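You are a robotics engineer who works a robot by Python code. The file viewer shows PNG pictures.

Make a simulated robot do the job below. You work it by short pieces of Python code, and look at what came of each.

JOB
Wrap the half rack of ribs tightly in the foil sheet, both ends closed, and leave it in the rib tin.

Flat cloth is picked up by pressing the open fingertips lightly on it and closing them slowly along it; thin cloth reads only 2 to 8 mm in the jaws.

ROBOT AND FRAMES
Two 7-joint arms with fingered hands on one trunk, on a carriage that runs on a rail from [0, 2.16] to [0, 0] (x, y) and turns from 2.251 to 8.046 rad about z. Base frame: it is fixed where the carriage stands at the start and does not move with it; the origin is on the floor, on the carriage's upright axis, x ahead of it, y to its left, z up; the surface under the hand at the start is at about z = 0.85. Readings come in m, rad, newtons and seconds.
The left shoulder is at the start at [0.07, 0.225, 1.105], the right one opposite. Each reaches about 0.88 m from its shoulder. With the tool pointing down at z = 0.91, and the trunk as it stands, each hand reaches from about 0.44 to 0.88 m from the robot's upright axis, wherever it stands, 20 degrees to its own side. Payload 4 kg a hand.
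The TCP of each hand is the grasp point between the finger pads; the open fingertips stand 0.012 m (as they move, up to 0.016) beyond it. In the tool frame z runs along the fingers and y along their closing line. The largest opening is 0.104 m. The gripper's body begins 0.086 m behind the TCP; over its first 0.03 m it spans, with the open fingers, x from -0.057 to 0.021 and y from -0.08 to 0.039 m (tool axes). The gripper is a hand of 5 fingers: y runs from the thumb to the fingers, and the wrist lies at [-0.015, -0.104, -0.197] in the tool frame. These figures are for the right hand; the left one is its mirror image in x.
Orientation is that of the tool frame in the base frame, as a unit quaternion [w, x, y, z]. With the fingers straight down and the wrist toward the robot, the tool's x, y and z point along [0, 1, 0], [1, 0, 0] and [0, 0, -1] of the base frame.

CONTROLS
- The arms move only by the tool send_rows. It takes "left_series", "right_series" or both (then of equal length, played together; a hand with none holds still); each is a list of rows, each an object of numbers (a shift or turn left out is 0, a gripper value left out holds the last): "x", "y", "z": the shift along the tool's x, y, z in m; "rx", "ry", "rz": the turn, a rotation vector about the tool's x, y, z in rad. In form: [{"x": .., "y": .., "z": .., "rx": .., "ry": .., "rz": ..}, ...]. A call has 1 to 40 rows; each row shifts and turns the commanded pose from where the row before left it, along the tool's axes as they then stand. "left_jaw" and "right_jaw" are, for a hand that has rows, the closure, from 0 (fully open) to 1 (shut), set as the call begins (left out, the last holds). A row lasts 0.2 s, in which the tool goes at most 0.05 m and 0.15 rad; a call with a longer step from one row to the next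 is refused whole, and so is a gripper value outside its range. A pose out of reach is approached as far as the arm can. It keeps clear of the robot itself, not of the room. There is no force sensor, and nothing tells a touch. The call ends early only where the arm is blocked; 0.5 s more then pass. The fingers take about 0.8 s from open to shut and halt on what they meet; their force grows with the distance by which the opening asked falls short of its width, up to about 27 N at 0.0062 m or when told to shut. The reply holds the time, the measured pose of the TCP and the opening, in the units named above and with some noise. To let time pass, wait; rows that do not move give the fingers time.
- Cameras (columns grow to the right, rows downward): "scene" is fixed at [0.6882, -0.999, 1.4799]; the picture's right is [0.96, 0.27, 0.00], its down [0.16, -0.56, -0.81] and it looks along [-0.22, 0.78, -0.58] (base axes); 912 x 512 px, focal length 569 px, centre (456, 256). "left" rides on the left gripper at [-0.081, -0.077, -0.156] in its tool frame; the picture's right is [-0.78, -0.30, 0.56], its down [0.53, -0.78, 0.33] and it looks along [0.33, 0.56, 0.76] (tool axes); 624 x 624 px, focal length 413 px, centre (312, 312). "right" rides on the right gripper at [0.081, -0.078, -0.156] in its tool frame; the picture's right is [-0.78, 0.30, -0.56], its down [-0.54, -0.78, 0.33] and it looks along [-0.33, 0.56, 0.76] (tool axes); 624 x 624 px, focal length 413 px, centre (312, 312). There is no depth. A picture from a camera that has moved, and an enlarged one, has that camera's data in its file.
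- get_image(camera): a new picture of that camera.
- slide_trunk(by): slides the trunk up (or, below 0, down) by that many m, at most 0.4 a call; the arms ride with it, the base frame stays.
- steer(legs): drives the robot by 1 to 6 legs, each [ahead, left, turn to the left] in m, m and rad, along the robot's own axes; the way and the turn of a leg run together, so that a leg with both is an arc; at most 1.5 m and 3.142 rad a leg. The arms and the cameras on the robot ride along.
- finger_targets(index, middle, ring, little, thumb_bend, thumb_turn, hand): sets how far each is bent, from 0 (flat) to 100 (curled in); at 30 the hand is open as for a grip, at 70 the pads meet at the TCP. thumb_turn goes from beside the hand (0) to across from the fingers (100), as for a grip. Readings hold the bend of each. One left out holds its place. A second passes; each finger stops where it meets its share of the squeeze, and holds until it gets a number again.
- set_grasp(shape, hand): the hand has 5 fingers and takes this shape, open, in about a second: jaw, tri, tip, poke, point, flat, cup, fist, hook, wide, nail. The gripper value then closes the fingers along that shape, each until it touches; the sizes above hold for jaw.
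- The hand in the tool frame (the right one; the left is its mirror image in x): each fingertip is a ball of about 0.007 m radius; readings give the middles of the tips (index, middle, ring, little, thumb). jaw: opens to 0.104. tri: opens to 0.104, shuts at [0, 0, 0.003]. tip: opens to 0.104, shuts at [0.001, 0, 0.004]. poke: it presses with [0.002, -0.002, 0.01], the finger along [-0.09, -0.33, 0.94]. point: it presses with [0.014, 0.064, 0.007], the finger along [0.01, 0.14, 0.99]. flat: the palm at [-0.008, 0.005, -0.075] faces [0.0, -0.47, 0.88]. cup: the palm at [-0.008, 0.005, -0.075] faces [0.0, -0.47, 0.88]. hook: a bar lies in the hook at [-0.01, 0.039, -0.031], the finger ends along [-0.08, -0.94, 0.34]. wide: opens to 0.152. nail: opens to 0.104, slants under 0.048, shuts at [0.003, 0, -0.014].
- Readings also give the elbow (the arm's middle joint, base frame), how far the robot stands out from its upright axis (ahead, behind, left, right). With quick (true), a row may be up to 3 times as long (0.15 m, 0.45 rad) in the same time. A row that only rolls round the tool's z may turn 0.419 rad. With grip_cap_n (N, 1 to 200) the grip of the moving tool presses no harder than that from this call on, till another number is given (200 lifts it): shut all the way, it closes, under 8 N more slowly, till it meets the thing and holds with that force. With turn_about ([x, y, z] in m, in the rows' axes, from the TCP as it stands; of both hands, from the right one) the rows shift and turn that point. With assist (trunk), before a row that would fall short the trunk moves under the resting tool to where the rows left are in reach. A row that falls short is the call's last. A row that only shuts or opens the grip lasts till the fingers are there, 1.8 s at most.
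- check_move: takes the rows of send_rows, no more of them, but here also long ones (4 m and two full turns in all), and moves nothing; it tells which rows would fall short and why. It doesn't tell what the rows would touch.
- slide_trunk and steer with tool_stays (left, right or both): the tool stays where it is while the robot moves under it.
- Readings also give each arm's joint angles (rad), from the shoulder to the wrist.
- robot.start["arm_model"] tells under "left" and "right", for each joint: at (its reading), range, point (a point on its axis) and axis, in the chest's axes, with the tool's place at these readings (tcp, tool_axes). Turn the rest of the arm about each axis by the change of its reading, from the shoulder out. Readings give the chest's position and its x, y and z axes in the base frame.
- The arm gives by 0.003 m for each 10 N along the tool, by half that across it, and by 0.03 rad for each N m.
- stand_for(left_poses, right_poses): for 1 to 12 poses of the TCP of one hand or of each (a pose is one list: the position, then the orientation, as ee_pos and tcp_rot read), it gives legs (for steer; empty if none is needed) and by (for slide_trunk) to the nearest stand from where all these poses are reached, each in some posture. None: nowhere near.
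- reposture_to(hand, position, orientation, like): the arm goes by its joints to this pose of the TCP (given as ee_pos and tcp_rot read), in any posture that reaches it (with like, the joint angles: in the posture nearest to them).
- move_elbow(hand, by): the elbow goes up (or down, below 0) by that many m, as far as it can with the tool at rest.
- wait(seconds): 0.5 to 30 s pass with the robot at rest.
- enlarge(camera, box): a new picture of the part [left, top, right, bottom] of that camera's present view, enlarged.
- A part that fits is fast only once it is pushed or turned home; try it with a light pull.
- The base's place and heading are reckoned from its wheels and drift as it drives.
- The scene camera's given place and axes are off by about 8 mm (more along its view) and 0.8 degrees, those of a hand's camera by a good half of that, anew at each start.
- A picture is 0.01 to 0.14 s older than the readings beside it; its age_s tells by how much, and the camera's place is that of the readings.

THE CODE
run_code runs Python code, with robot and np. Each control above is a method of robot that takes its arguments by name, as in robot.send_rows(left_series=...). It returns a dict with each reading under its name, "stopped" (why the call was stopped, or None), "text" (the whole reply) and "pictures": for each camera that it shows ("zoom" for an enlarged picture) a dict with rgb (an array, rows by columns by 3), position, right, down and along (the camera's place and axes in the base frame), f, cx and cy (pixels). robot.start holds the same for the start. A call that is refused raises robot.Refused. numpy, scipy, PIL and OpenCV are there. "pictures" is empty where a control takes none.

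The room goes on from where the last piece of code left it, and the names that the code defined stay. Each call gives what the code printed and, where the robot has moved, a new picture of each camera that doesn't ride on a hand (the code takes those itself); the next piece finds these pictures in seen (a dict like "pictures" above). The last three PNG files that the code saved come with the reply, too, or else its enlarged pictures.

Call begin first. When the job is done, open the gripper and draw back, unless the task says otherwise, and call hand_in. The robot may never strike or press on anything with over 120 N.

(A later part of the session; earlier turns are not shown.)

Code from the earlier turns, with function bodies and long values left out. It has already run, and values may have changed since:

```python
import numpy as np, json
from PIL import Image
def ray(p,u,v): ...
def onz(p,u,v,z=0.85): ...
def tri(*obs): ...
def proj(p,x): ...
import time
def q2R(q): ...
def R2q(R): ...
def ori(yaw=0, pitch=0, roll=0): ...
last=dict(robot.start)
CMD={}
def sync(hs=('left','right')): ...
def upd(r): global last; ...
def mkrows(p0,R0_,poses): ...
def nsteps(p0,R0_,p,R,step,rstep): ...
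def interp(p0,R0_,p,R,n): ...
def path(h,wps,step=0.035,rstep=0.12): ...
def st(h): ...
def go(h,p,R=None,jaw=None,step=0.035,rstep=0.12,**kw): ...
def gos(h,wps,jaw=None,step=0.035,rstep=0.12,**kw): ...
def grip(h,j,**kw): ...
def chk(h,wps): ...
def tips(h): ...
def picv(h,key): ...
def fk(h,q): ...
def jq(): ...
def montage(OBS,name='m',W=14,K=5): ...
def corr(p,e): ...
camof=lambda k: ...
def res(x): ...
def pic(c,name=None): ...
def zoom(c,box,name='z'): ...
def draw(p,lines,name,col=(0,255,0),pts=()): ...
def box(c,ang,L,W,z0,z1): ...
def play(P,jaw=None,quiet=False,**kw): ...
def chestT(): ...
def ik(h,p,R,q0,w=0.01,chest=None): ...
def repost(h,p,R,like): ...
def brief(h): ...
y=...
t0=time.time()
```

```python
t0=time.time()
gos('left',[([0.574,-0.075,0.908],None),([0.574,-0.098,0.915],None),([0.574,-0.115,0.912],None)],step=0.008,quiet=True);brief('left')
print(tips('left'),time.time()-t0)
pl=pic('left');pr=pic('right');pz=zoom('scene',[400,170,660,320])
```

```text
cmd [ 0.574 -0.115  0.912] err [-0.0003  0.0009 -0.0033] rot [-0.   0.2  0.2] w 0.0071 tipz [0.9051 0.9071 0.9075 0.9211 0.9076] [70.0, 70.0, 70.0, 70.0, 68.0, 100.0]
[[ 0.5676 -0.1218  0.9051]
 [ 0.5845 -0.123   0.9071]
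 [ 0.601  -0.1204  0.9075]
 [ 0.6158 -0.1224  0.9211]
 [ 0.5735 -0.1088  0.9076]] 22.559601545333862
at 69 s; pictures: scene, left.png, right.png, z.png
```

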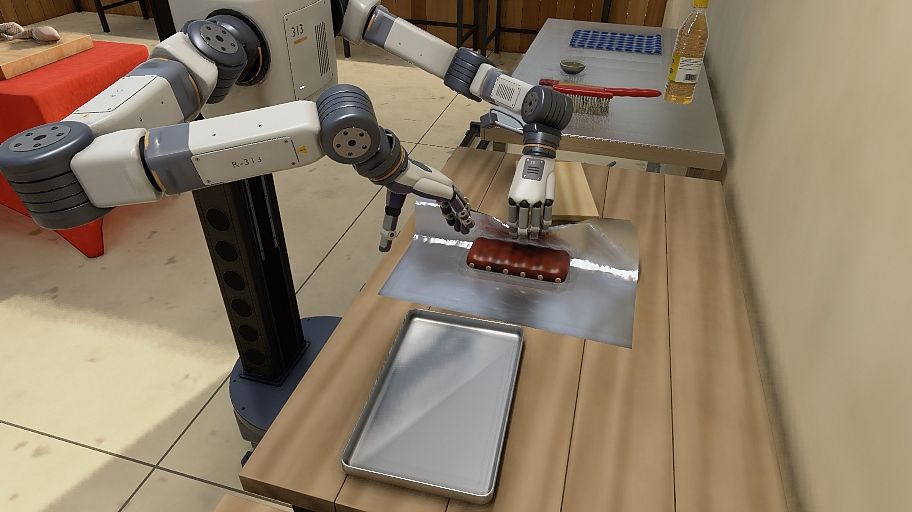

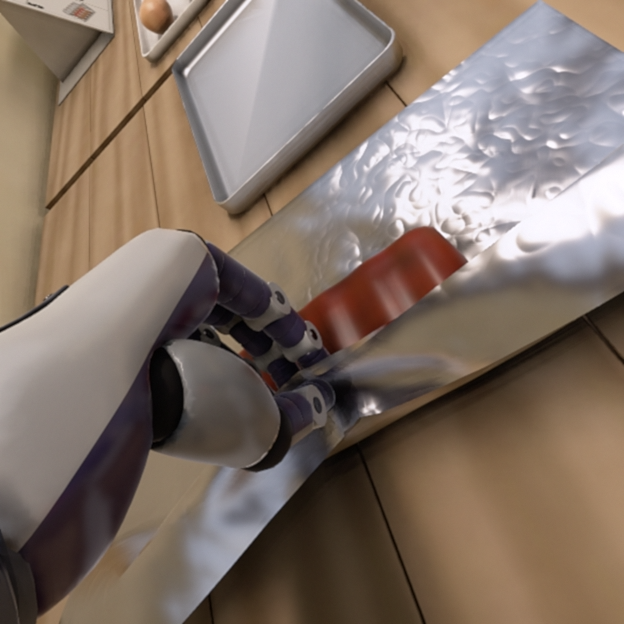

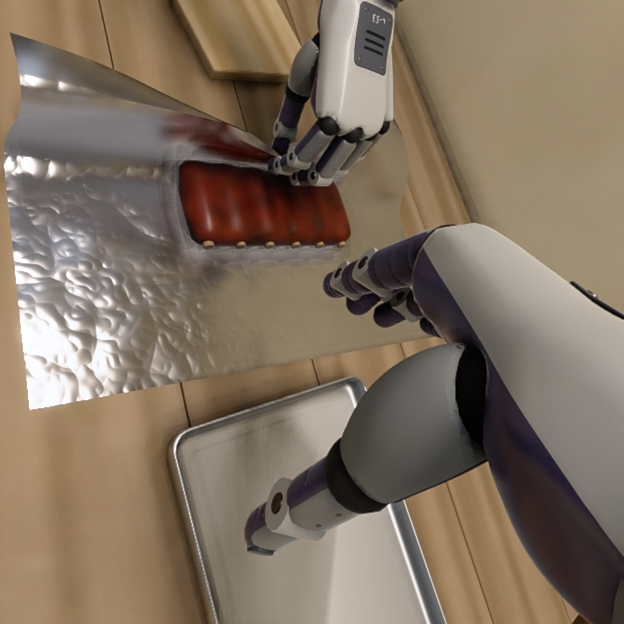

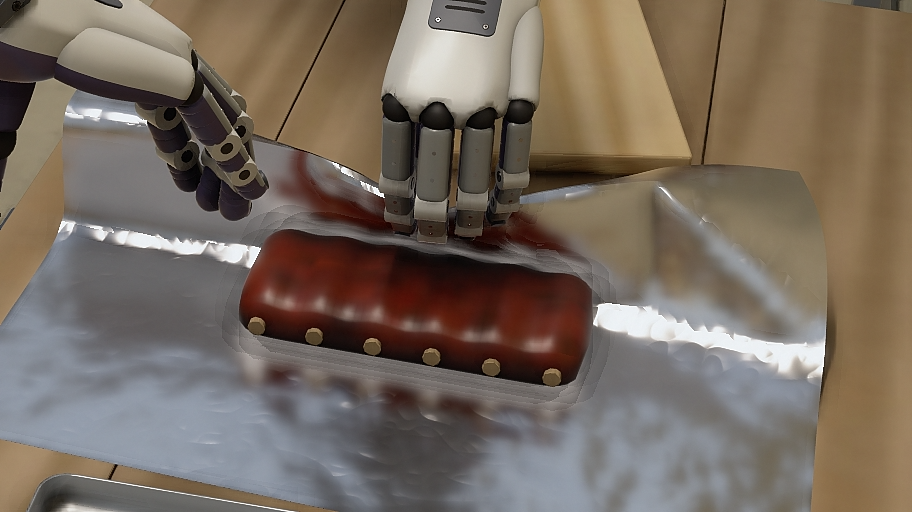

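```python
t0=time.time()
grip('left',0.7)
gos('left',[([0.574,-0.115,0.96],None),([0.58,0.0,1.0],None)],step=0.025,quiet=True);brief('left')
print(time.time()-t0)
pl=pic('left');pr=pic('right');pz=zoom('scene',[400,170,660,320])
```

```text
left t 69.9 pos [ 0.5736 -0.114   0.909 ] err [-0.0004  0.001  -0.003 ] roterr [-0.   0.2  0.2] w 0.032 bend [58.0, 58.0, 58.0, 58.0, 57.0, 100.0] stop None
cmd [0.58 0.   1.  ] err [ 0.0008  0.0013 -0.0012] rot [-0.1  0.2  0.2] w 0.0322 tipz [0.9956 0.9952 0.9976 1.0109 0.9958] [58.0, 58.0, 58.0, 58.0, 57.0, 100.0]
20.283767700195312
at 72 s; pictures: scene, left.png, right.png, z.png
```

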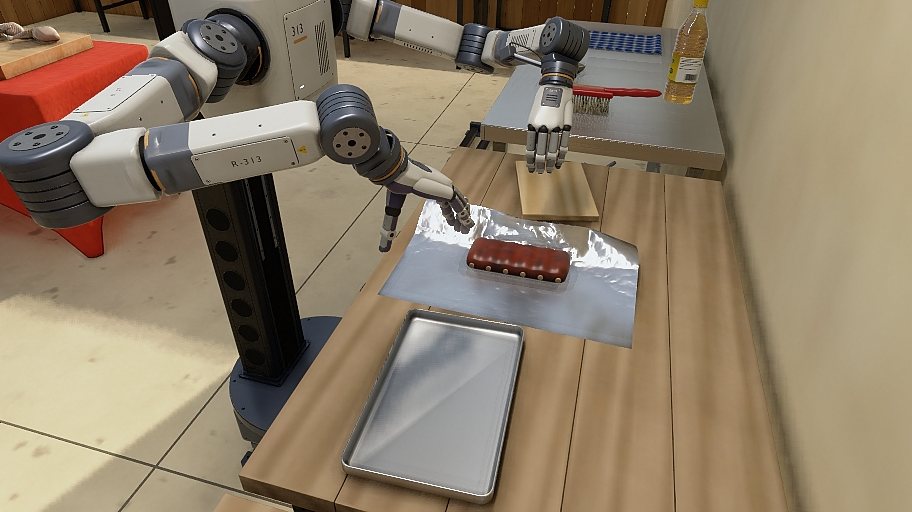

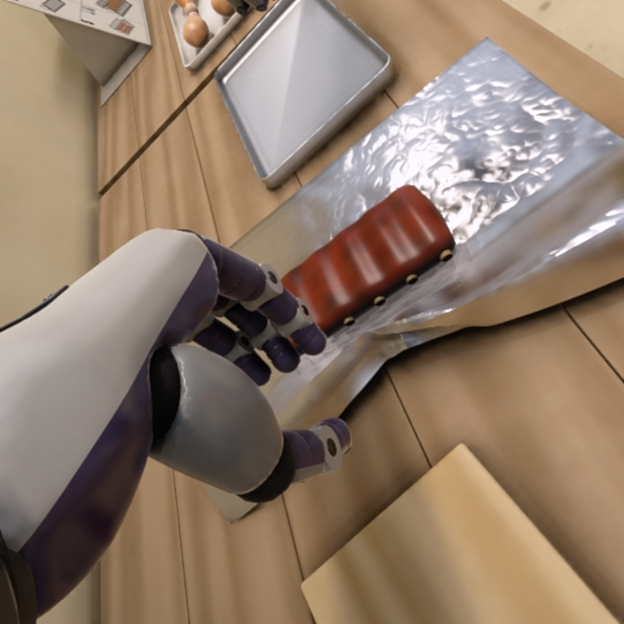

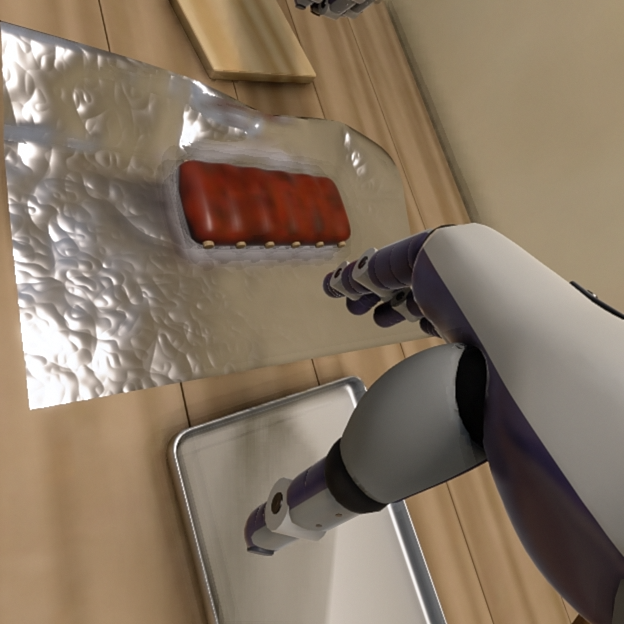

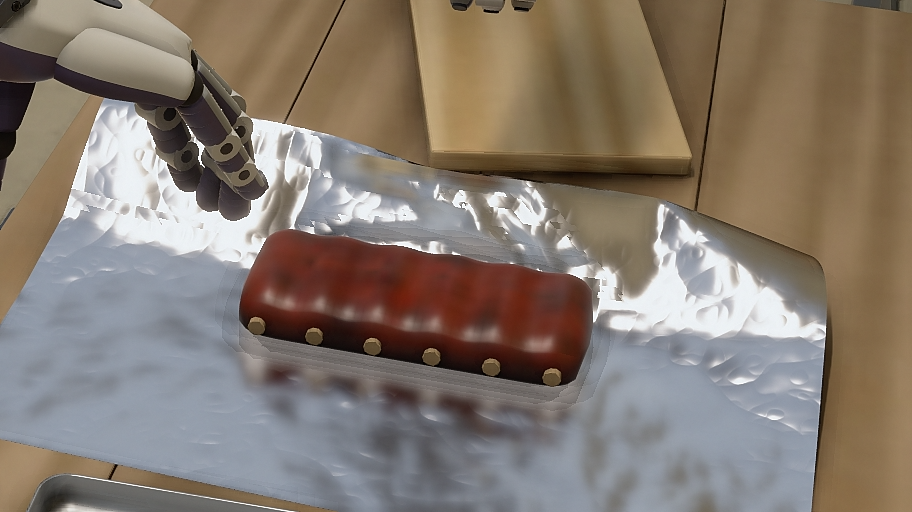

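```python
plA=pl
go('left',[0.60,0.09,0.93],ori(-90,25))
plB=pic('left','b')
print(plB['position'],plB['along'])
zoom('left',[250,100,624,474])
```

```text
left t 73.0 pos [0.5995 0.09   0.9256] err [-0.0005  0.     -0.0044] roterr [-0.   0.2  0.2] w 0.0322 bend [58.0, 58.0, 58.0, 58.0, 57.0, 100.0] stop None
[0.5186 0.0952 1.1019] [ 0.3369 -0.1861 -0.923 ]
at 73 s; pictures: scene, b.png, z.png
```

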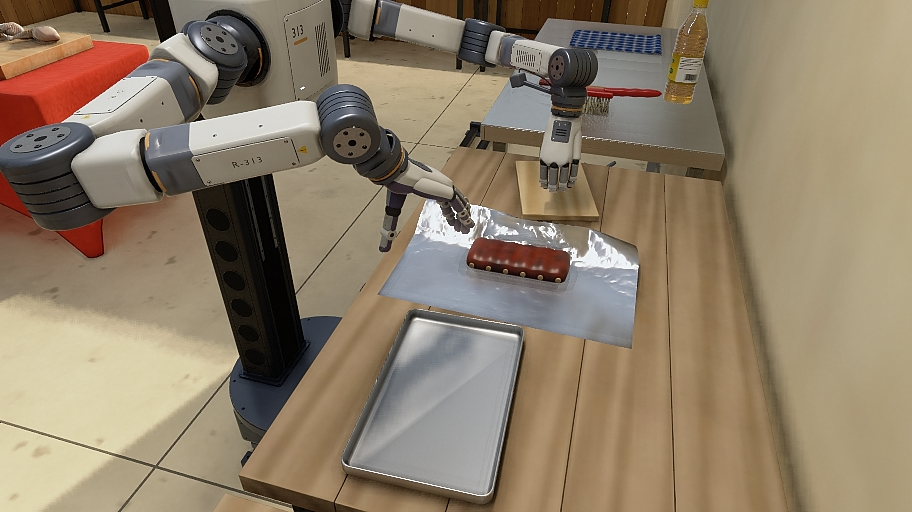

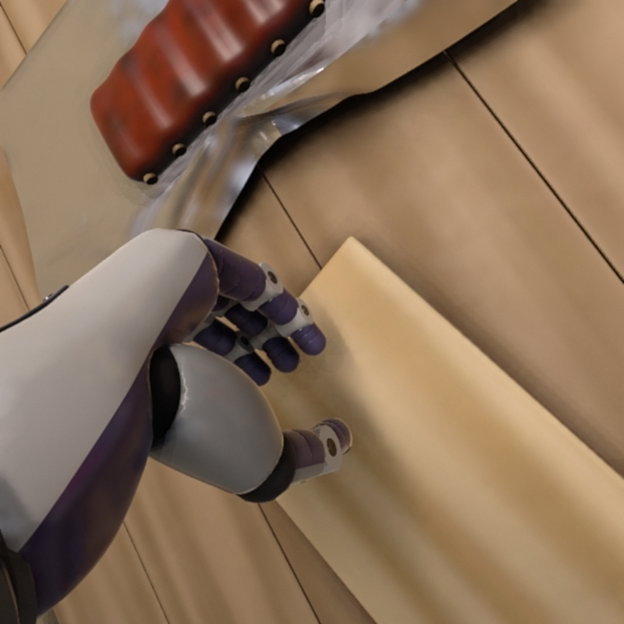

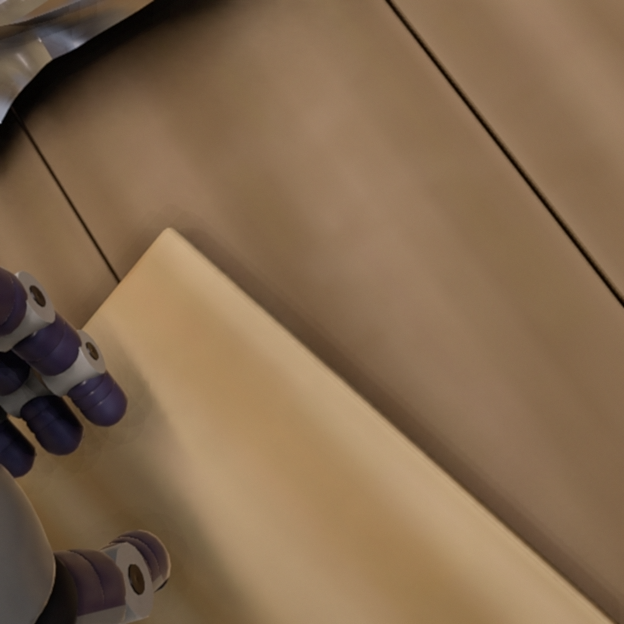

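```python
for a,b in [((408,349),(282,135)),((385,361),(262,155)),((467,327),(347,96)),((490,326),(372,92)),((447,256),(318,8)),((412,279),(279,47)),((380,301),(243,84)),((349,321),(210,118))]:
    print(tri((plA,*a),(plB,*b)))
def curve3(pa,ptsa,pb,polyb,zr=(0.845,0.98)):
    polyb=np.array(polyb,float);out=[]
    for uv in ptsa:
        best=None
        for z in np.arange(*zr,0.0005):
            X=onz(pa,*uv,z);q=proj(pb,X)
            a=polyb[:-1];d=polyb[1:]-a;t=np.clip(((q-a)*d).sum(1)/(d*d).sum(1),0,1);e=np.linalg.norm(a+d*t[:,None]-q,axis=1).min()
            if best is None or e<best[0]:best=(e,X)
        print(uv,best[1],round(best[0],1));out.append(best[1])
    return out
curve3(plA,[(610,286),(560,304),(520,317),(360,395),(340,418)],plB,[(518,0),(444,52),(372,92),(347,96),(282,135),(262,155),(214,238)])
go('left',[0.60,0.09,0.98],ori(-90,0))
upd(robot.set_grasp(shape='flat',hand='left'));print(last['left_fingertips'],last['left_bend'])
pl=pic('left')
```

```text
(array([ 0.5587, -0.045 ,  0.885 ]), [0.0013, 0.0013])
(array([ 0.5777, -0.0477,  0.8804]), [0.0027, 0.0027])
(array([ 0.5172, -0.0388,  0.8801]), [0.001, 0.001])
(array([ 0.505 , -0.0337,  0.8745]), [0.0007, 0.0007])
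(array([ 0.5021, -0.1031,  0.8672]), [0.0012, 0.0012])
(array([ 0.5335, -0.1026,  0.8681]), [0.0014, 0.0014])
(array([ 0.5649, -0.1022,  0.868 ]), [0.0012, 0.0012])
(array([ 0.5977, -0.105 ,  0.8643]), [0.0014, 0.0014])
(610, 286) [ 0.439  -0.0154  0.8835] 0.0
(560, 304) [ 0.4637 -0.0249  0.8715] 0.0
(520, 317) [ 0.4872 -0.0298  0.873 ] 0.0
(360, 395) [ 0.6134 -0.0399  0.87  ] 0.0
(340, 418) [ 0.6371 -0.0323  0.8685] 0.4
left t 74.4 pos [0.6003 0.091  0.9779] err [ 0.0003  0.001  -0.0021] roterr [0.1 0.5 0.2] w 0.0322 bend [58.0, 58.0, 58.0, 58.0, 57.0, 100.0] stop None
[[-0.0113, 0.0922, -0.0196], [0.0101, 0.0998, -0.0126], [0.0323, 0.0946, -0.0209], [0.0539, 0.07, -0.0304], [-0.0451, 0.0536, -0.0454]] [4.0, 5.0, 3.0, 11.0, 33.0, 16.0]
at 75 s; pictures: scene, left.png
```

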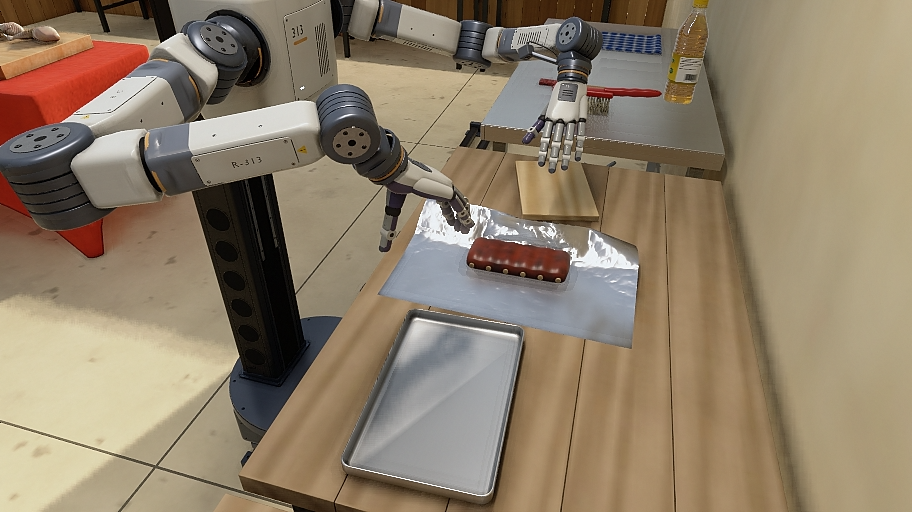

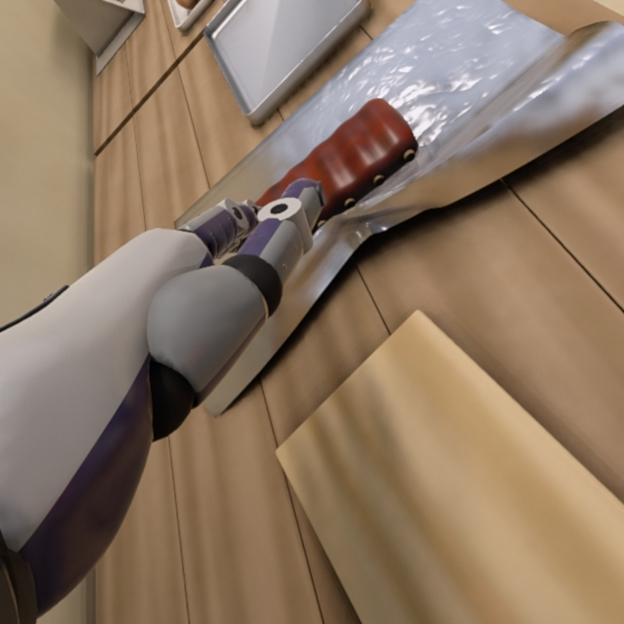

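```python
def ft(h,**k):
    r=upd(robot.finger_targets(hand=h,**k));print(k,last[h+'_bend'],last[h+'_fingertips'])
ft('left',index=0,middle=0,ring=0,little=0,thumb_bend=0,thumb_turn=0)
pz=zoom('scene',[460,40,680,200],'a')
ft('left',index=15,middle=15,ring=15,little=15,thumb_bend=30,thumb_turn=0)
ft('left',index=11,middle=7,ring=12,little=15,thumb_bend=0,thumb_turn=30)
pl=pic('left');pz=zoom('scene',[460,40,680,200],'b')
```

```text
{'index': 0, 'middle': 0, 'ring': 0, 'little': 0, 'thumb_bend': 0, 'thumb_turn': 0} [0.0, 0.0, 0.0, 0.0, 33.0, 5.0] [[-0.0122, 0.0972, -0.0246], [0.0099, 0.106, -0.0196], [0.0329, 0.0977, -0.0236], [0.0551, 0.0752, -0.0356], [-0.0789, 0.0317, -0.054]]
{'index': 15, 'middle': 15, 'ring': 15, 'little': 15, 'thumb_bend': 30, 'thumb_turn': 0} [15.0, 2.0, 15.0, 13.0, 33.0, 3.0] [[-0.0087, 0.0782, -0.007], [0.0115, 0.1019, -0.0145], [0.0299, 0.0812, -0.0102], [0.0511, 0.0669, -0.0266], [-0.1001, 0.0023, -0.0659]]
{'index': 11, 'middle': 7, 'ring': 12, 'little': 15, 'thumb_bend': 0, 'thumb_turn': 30} [12.0, 1.0, 13.0, 13.0, 15.0, 21.0] [[-0.0094, 0.0838, -0.0117], [0.0115, 0.1046, -0.0181], [0.0304, 0.0819, -0.0108], [0.051, 0.0681, -0.027], [-0.099, -0.0544, -0.0594]]
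at 79 s; pictures: scene, a.png, left.png, b.png
```

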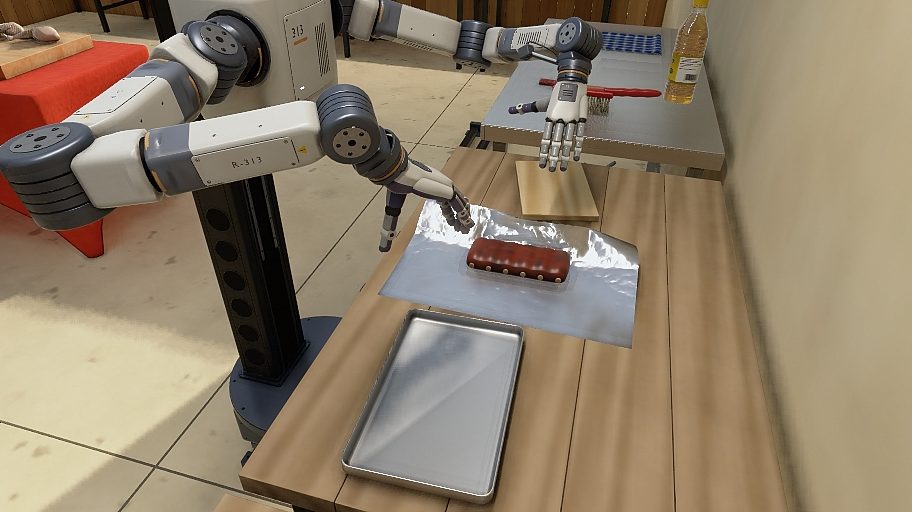

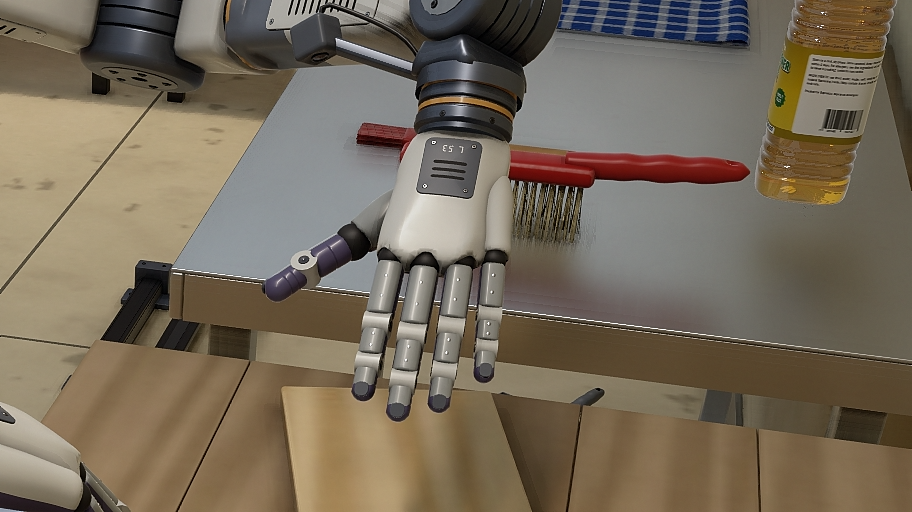

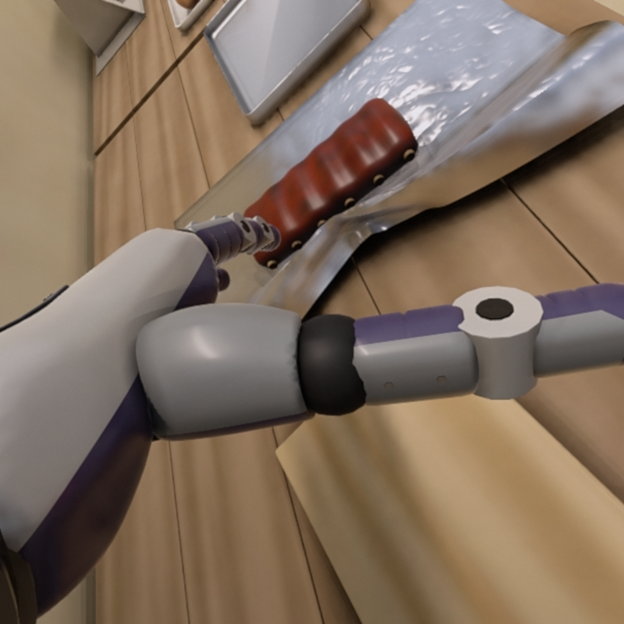

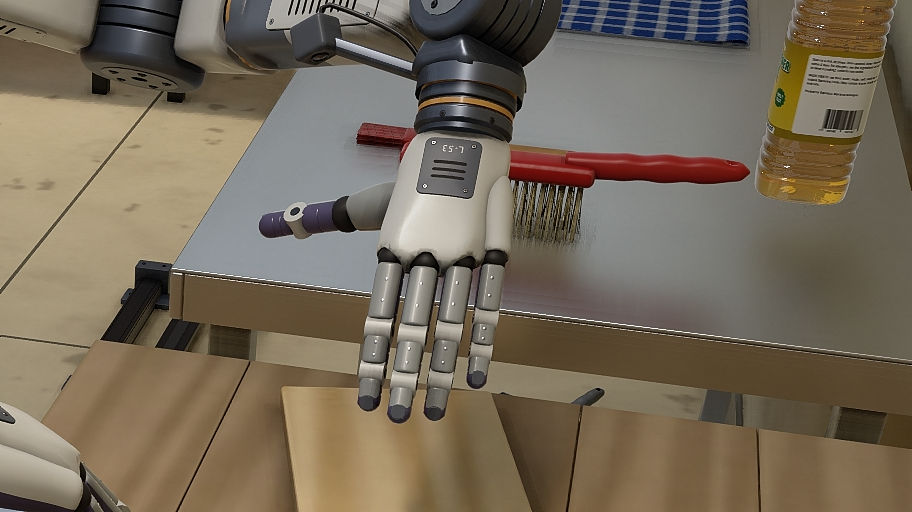

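```python
upd(robot.wait(seconds=1));print(last['left_bend'],last['left_fingertips'])
ft('left',index=15,middle=18,ring=15,little=25,thumb_bend=25,thumb_turn=5)
upd(robot.wait(seconds=1));print(last['left_bend'],last['left_fingertips'])
print(last['text'])
```

```text
[11.0, 4.0, 13.0, 17.0, 5.0, 30.0] [[-0.0087, 0.0831, -0.0113], [0.011, 0.1013, -0.0146], [0.0304, 0.0819, -0.0108], [0.0504, 0.0653, -0.0251], [-0.0917, -0.0643, -0.0512]]
{'index': 15, 'middle': 18, 'ring': 15, 'little': 25, 'thumb_bend': 25, 'thumb_turn': 5} [14.0, 13.0, 15.0, 25.0, 28.0, 21.0] [[-0.0094, 0.0794, -0.0091], [0.011, 0.0875, -0.0033], [0.0296, 0.0813, -0.0088], [0.0485, 0.0604, -0.0215], [-0.0984, -0.0458, -0.0531]]
[16.0, 16.0, 15.0, 25.0, 34.0, 14.0] [[-0.0096, 0.079, -0.0083], [0.0112, 0.0831, -0.0011], [0.0296, 0.0813, -0.0088], [0.0485, 0.0604, -0.0215], [-0.104, -0.0403, -0.0661]]
t: 82.7
left_ee_pos: [0.6002, 0.0908, 0.9777]
left_tcp_rot: [-0.002, 1.0, -0.002, 0.004]
left_grip_width: 0.1479
left_shape: fingers
left_bend: [16.0, 16.0, 15.0, 25.0, 34.0, 14.0]
left_fingertips: [[-0.0096, 0.079, -0.0083], [0.0112, 0.0831, -0.0011], [0.0296, 0.0813, -0.0088], [0.0485, 0.0604, -0.0215], [-0.104, -0.0403, -0.0661]]
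left_joint angles: [1.201, 0.497, -1.0, 1.321, 1.639, -1.426, -0.876]
left_elbow: [0.3589, 0.3748, 1.097]
right_ee_pos: [0.4596, -0.3302, 1.0206]
right_tcp_rot: [0.0, 0.343, 0.939, -0.001]
right_grip_width: 0.1036
right_shape: jaw
right_bend: [30.0, 30.0, 30.0, 30.0, 30.0, 97.0]
right_fingertips: [[0.0064, 0.0577, 0.0025], [-0.011, 0.0592, 0.0042], [-0.0277, 0.0592, 0.0], [-0.0424, 0.0569, -0.0189], [-0.0002, -0.0592, 0.002]]
right_joint angles: [0.85, 1.457, -0.745, 2.016, 1.78, -1.096, -0.389]
right_elbow: [0.1201, -0.5599, 1.1771]
trunk travel left (down, up): [-0.696, 0.244]
robot x, y, heading: [-0.0005, -0.0031, -0.006]
stands out: [0.667, 0.228, 2.38, 0.63]
chest position: [0.0006, 0.0, 1.1994]
chest axes: [[1.0, 0.0, 0.0], [0.0, 1.0, 0.0], [0.0, 0.0, 1.0]]
at 83 s; pictures: scene
```

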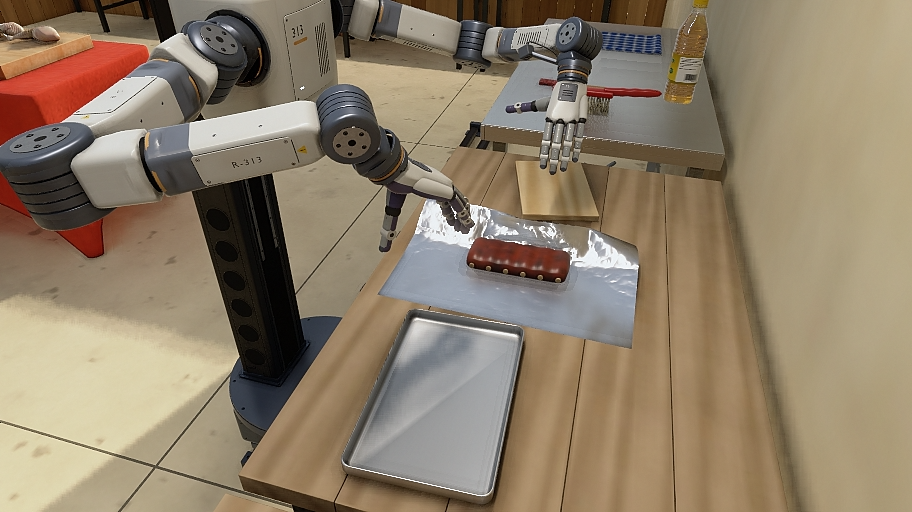

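```python
ft('left',middle=12)
def at(pt,R,off): return (np.array(pt,float)-R.apply(off),R)
offL=np.array([0.011,0.087,-0.004])
RL=ori(-90,-15)
gos('left',[at([0.578,-0.015,0.92],RL,offL),at([0.578,-0.022,0.872],RL,offL)],quiet=True);brief('left');print(tips('left'))
gos('left',[at([0.578,-0.03,0.864],RL,offL),at([0.578,-0.065,0.864],RL,offL)],step=0.012,quiet=True);brief('left');print(tips('left'))
pl=pic('left');pr=pic('right');pz=zoom('scene',[400,170,660,320])
```

```text
{'middle': 12} [16.0, 12.0, 15.0, 25.0, 34.0, 7.0] [[-0.0096, 0.079, -0.0083], [0.0107, 0.0892, -0.0046], [0.0296, 0.0813, -0.0088], [0.0485, 0.0604, -0.0215], [-0.1074, -0.035, -0.0751]]
cmd [0.567  0.061  0.8456] err [ 0.0002  0.0006 -0.0028] rot [0.2 0.2 0.4] w 0.1496 tipz [0.871  0.8701 0.8721 0.8793 0.9059] [16.0, 12.0, 15.0, 25.0, 35.0, 8.0]
[[ 0.5571 -0.0126  0.871 ]
 [ 0.5773 -0.0235  0.8701]
 [ 0.5964 -0.0137  0.8721]
 [ 0.6152  0.0084  0.8793]
 [ 0.4598  0.1152  0.9059]]
cmd [0.567  0.018  0.8376] err [ 0.0004 -0.0001 -0.0036] rot [0.3 0.2 0.4] w 0.1496 tipz [0.862  0.8611 0.8632 0.8704 0.8972] [16.0, 12.0, 15.0, 25.0, 35.0, 8.0]
[[ 0.5573 -0.0564  0.862 ]
 [ 0.5775 -0.0673  0.8611]
 [ 0.5966 -0.0575  0.8632]
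 [ 0.6154 -0.0353  0.8704]
 [ 0.46    0.0714  0.8972]]
at 87 s; pictures: scene, left.png, right.png, z.png
```

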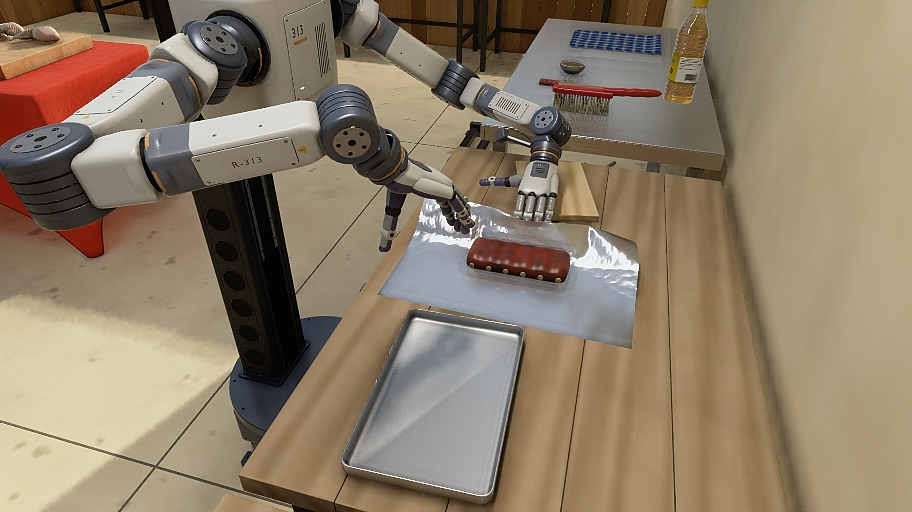

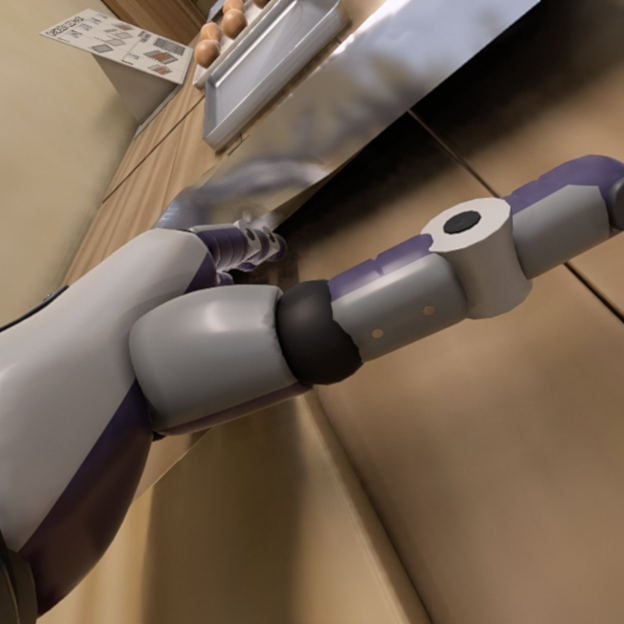

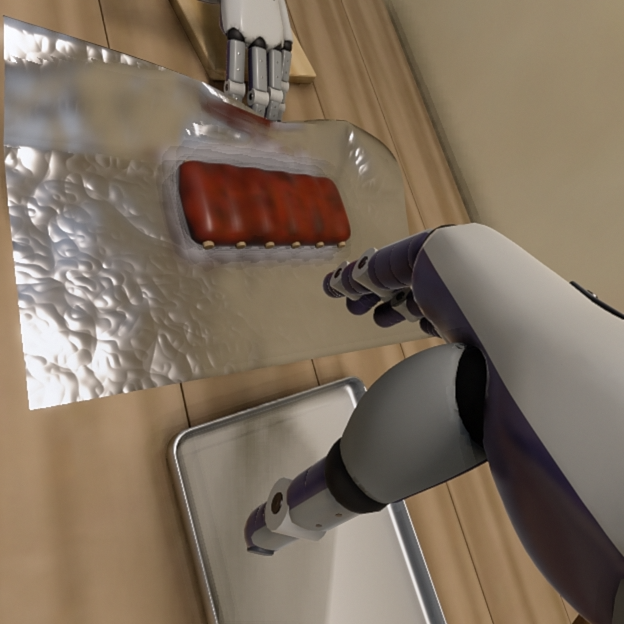

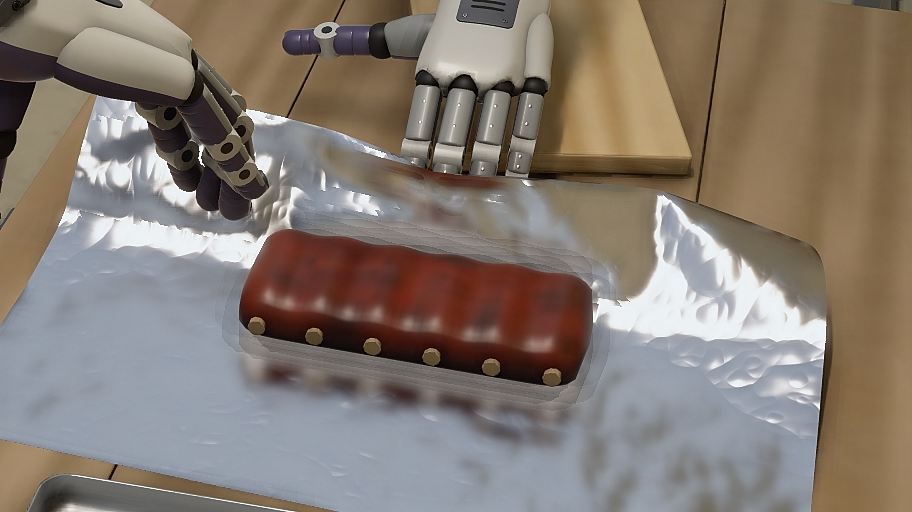

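```python
pc=zoom('left',[35,0,205,120],'')
im=Image.fromarray(pc['rgb']);print(im.size)
im.rotate(60,expand=True,resample=Image.BICUBIC).save('card.png')
print(onz(pl,135,128),onz(pl,190,75))
```

```text
(624, 624)
[ 1.004  -1.1866  0.85  ] [ 0.7518 -1.0673  0.85  ]
at 87 s; pictures: card.png
```

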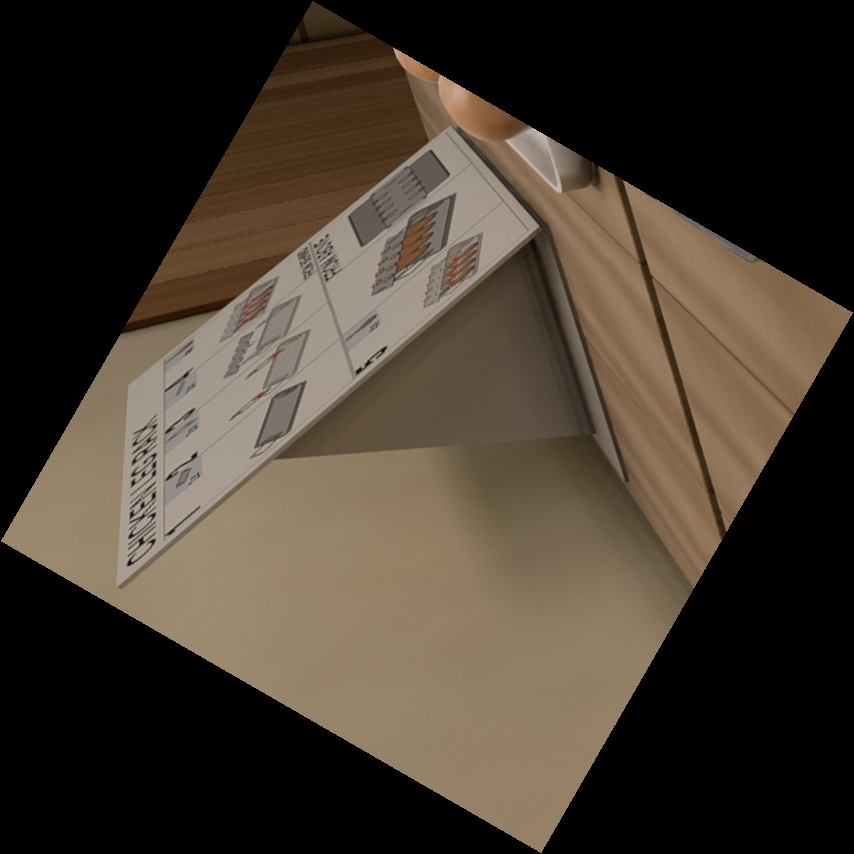

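```python
def look(box=[400,170,660,320]):
    global pl,pr,pz
    pl=pic('left');pr=pic('right');pz=zoom('scene',box)
gos('left',[at([0.578,-0.080,0.870],RL,offL),at([0.578,-0.087,0.888],RL,offL),at([0.578,-0.100,0.902],RL,offL),at([0.578,-0.125,0.903],RL,offL)],step=0.008,quiet=True);brief('left');print(tips('left'))
look()
```

```text
cmd [ 0.567  -0.042   0.8766] err [-0.0004  0.0015 -0.0015] rot [0.3 0.2 0.4] w 0.1496 tipz [0.9031 0.9022 0.9043 0.9115 0.9383] [16.0, 12.0, 15.0, 25.0, 35.0, 8.0]
[[ 0.5565 -0.1148  0.9031]
 [ 0.5767 -0.1257  0.9022]
 [ 0.5958 -0.1159  0.9043]
 [ 0.6146 -0.0937  0.9115]
 [ 0.4592  0.013   0.9383]]
at 90 s; pictures: scene, left.png, right.png, z.png
```

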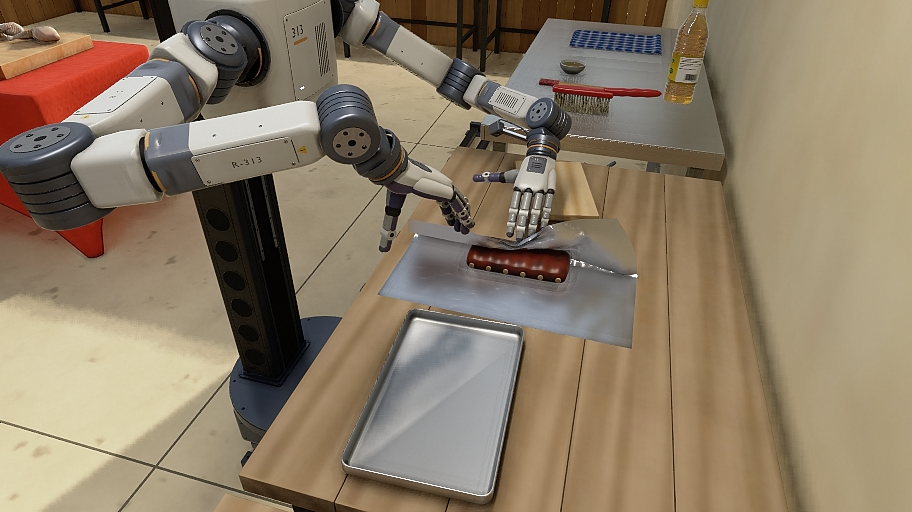

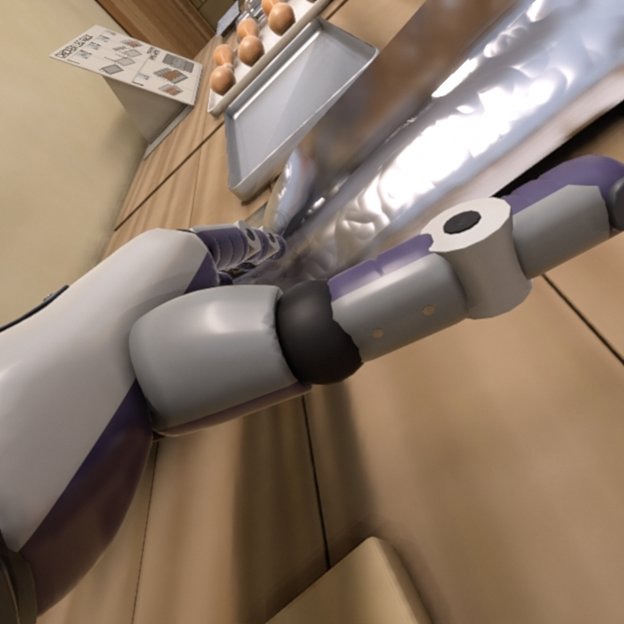

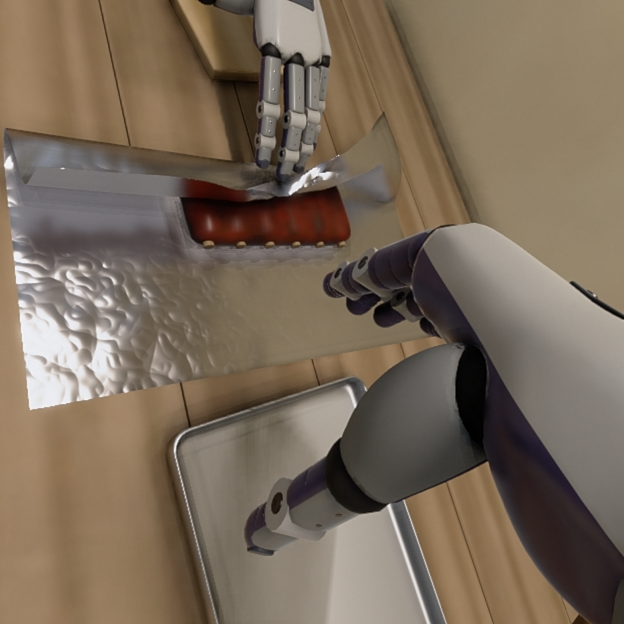

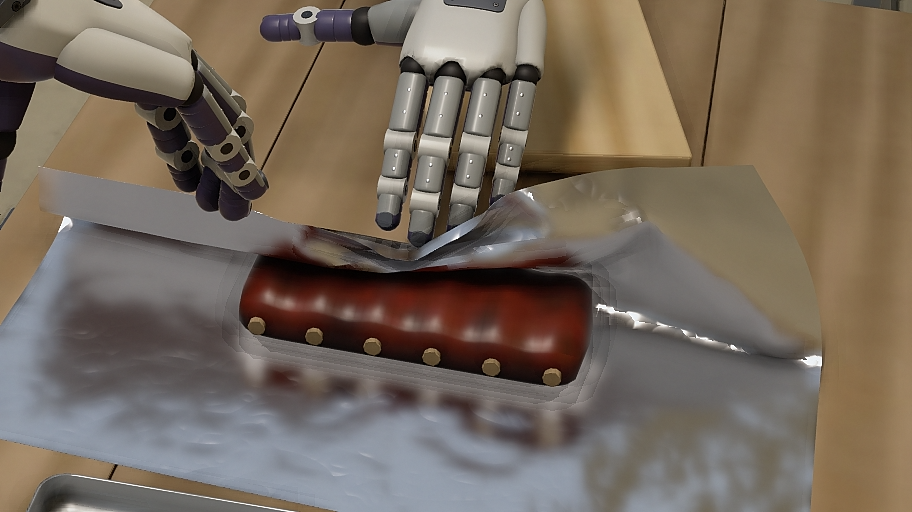

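```python
gos('left',[at([0.578,-0.135,0.901],RL,offL),at([0.578,-0.170,0.900],RL,offL)],step=0.008,quiet=True);brief('left');print(tips('left'))
for z in [0.895,0.891]:
    gos('left',[at([0.578,-0.170,z],RL,offL)],step=0.008,quiet=True);brief('left')
look()
```

```text
cmd [ 0.567  -0.087   0.8736] err [-0.0004  0.0016 -0.0028] rot [0.3 0.2 0.4] w 0.1497 tipz [0.8988 0.8989 0.9    0.9072 0.934 ] [16.0, 12.0, 15.0, 25.0, 35.0, 8.0]
[[ 0.5565 -0.1597  0.8988]
 [ 0.5773 -0.1704  0.8989]
 [ 0.5958 -0.1608  0.9   ]
 [ 0.6146 -0.1386  0.9072]
 [ 0.4592 -0.0319  0.934 ]]
cmd [ 0.567  -0.087   0.8686] err [-0.0004  0.0017 -0.0025] rot [0.3 0.2 0.3] w 0.1497 tipz [0.8941 0.8942 0.8953 0.9024 0.9294] [16.0, 12.0, 15.0, 25.0, 35.0, 8.0]
cmd [ 0.567  -0.087   0.8646] err [-0.0005  0.0014 -0.0013] rot [-0.1  0.3  0.3] w 0.1501 tipz [0.894  0.8934 0.894  0.9001 0.926 ] [14.0, 11.0, 15.0, 25.0, 35.0, 8.0]
at 94 s; pictures: scene, left.png, right.png, z.png
```

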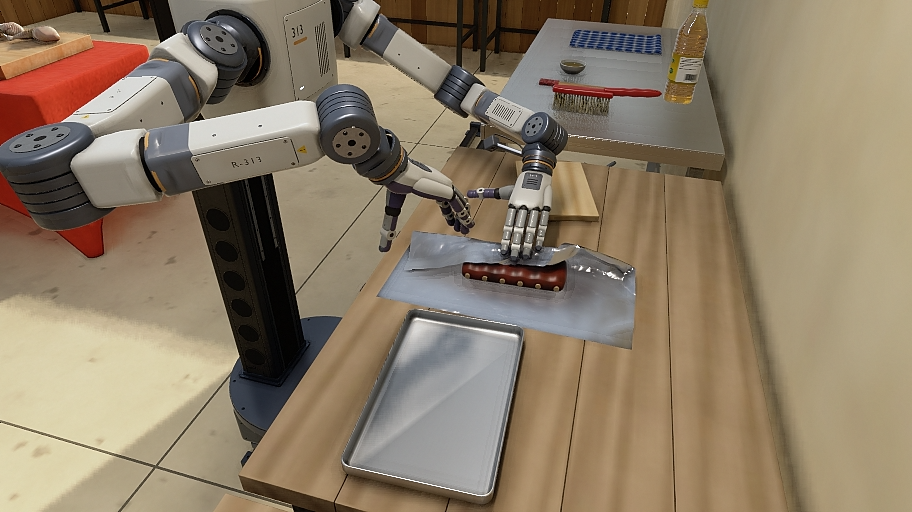

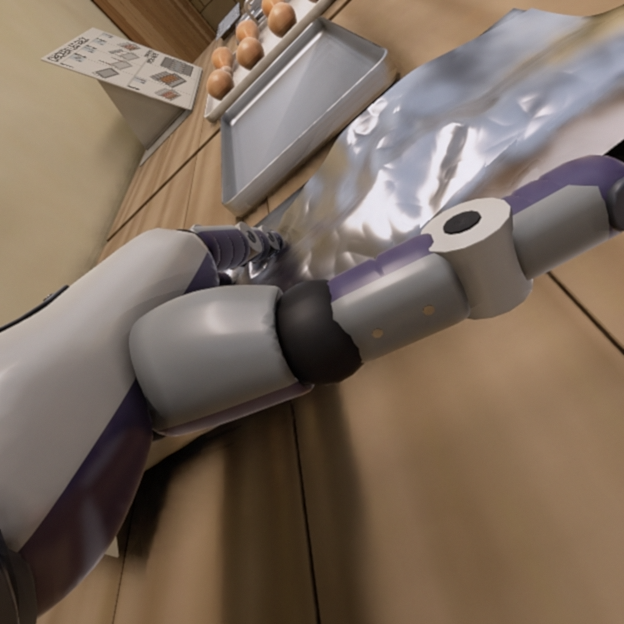

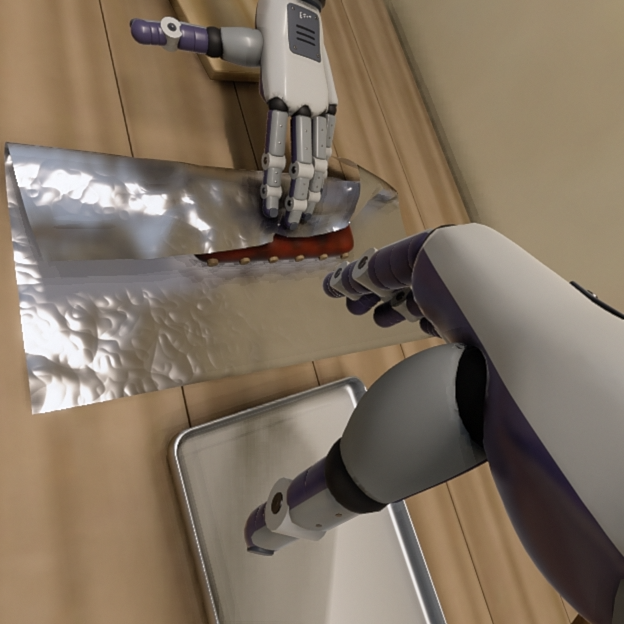

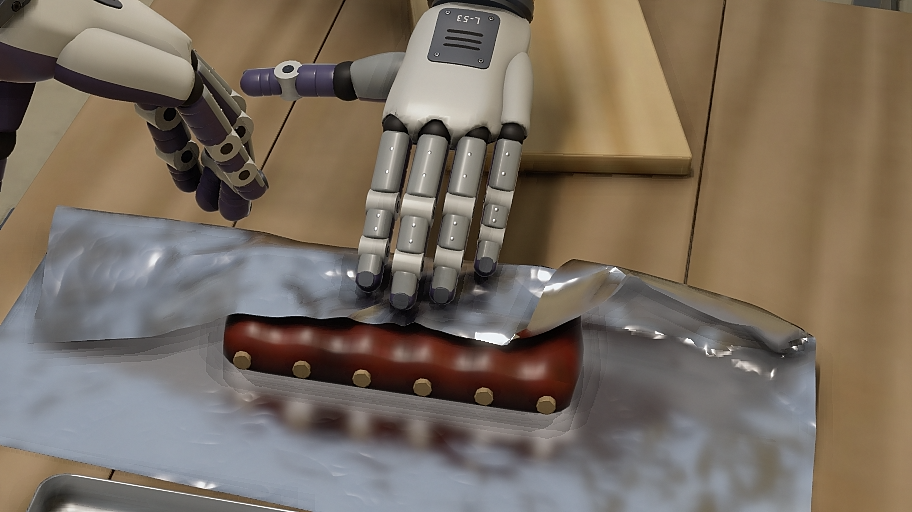

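```python
gos('left',[at([0.578,-0.165,0.95],RL,offL),([0.60,0.03,1.0],ori(-90))],step=0.025,quiet=True);brief('left')
upd(robot.set_grasp(shape='jaw',hand='left'))
go('left',[0.66,-0.02,1.02],ori(-90,10))
look()
```

```text
cmd [0.6  0.03 1.  ] err [-0.0009  0.0016 -0.0031] rot [ 0.1 -0.2  0.2] w 0.1505 tipz [1.0073 1.0016 1.0052 1.0169 1.0725] [12.0, 12.0, 15.0, 25.0, 35.0, 8.0]
left t 99.2 pos [ 0.6601 -0.0182  1.0175] err [ 0.0001  0.0018 -0.0025] roterr [-0.2  0.1  0.2] w 0.0969 bend [30.0, 30.0, 30.0, 31.0, 34.0, 97.0] stop None
at 100 s; pictures: scene, left.png, right.png, z.png
```

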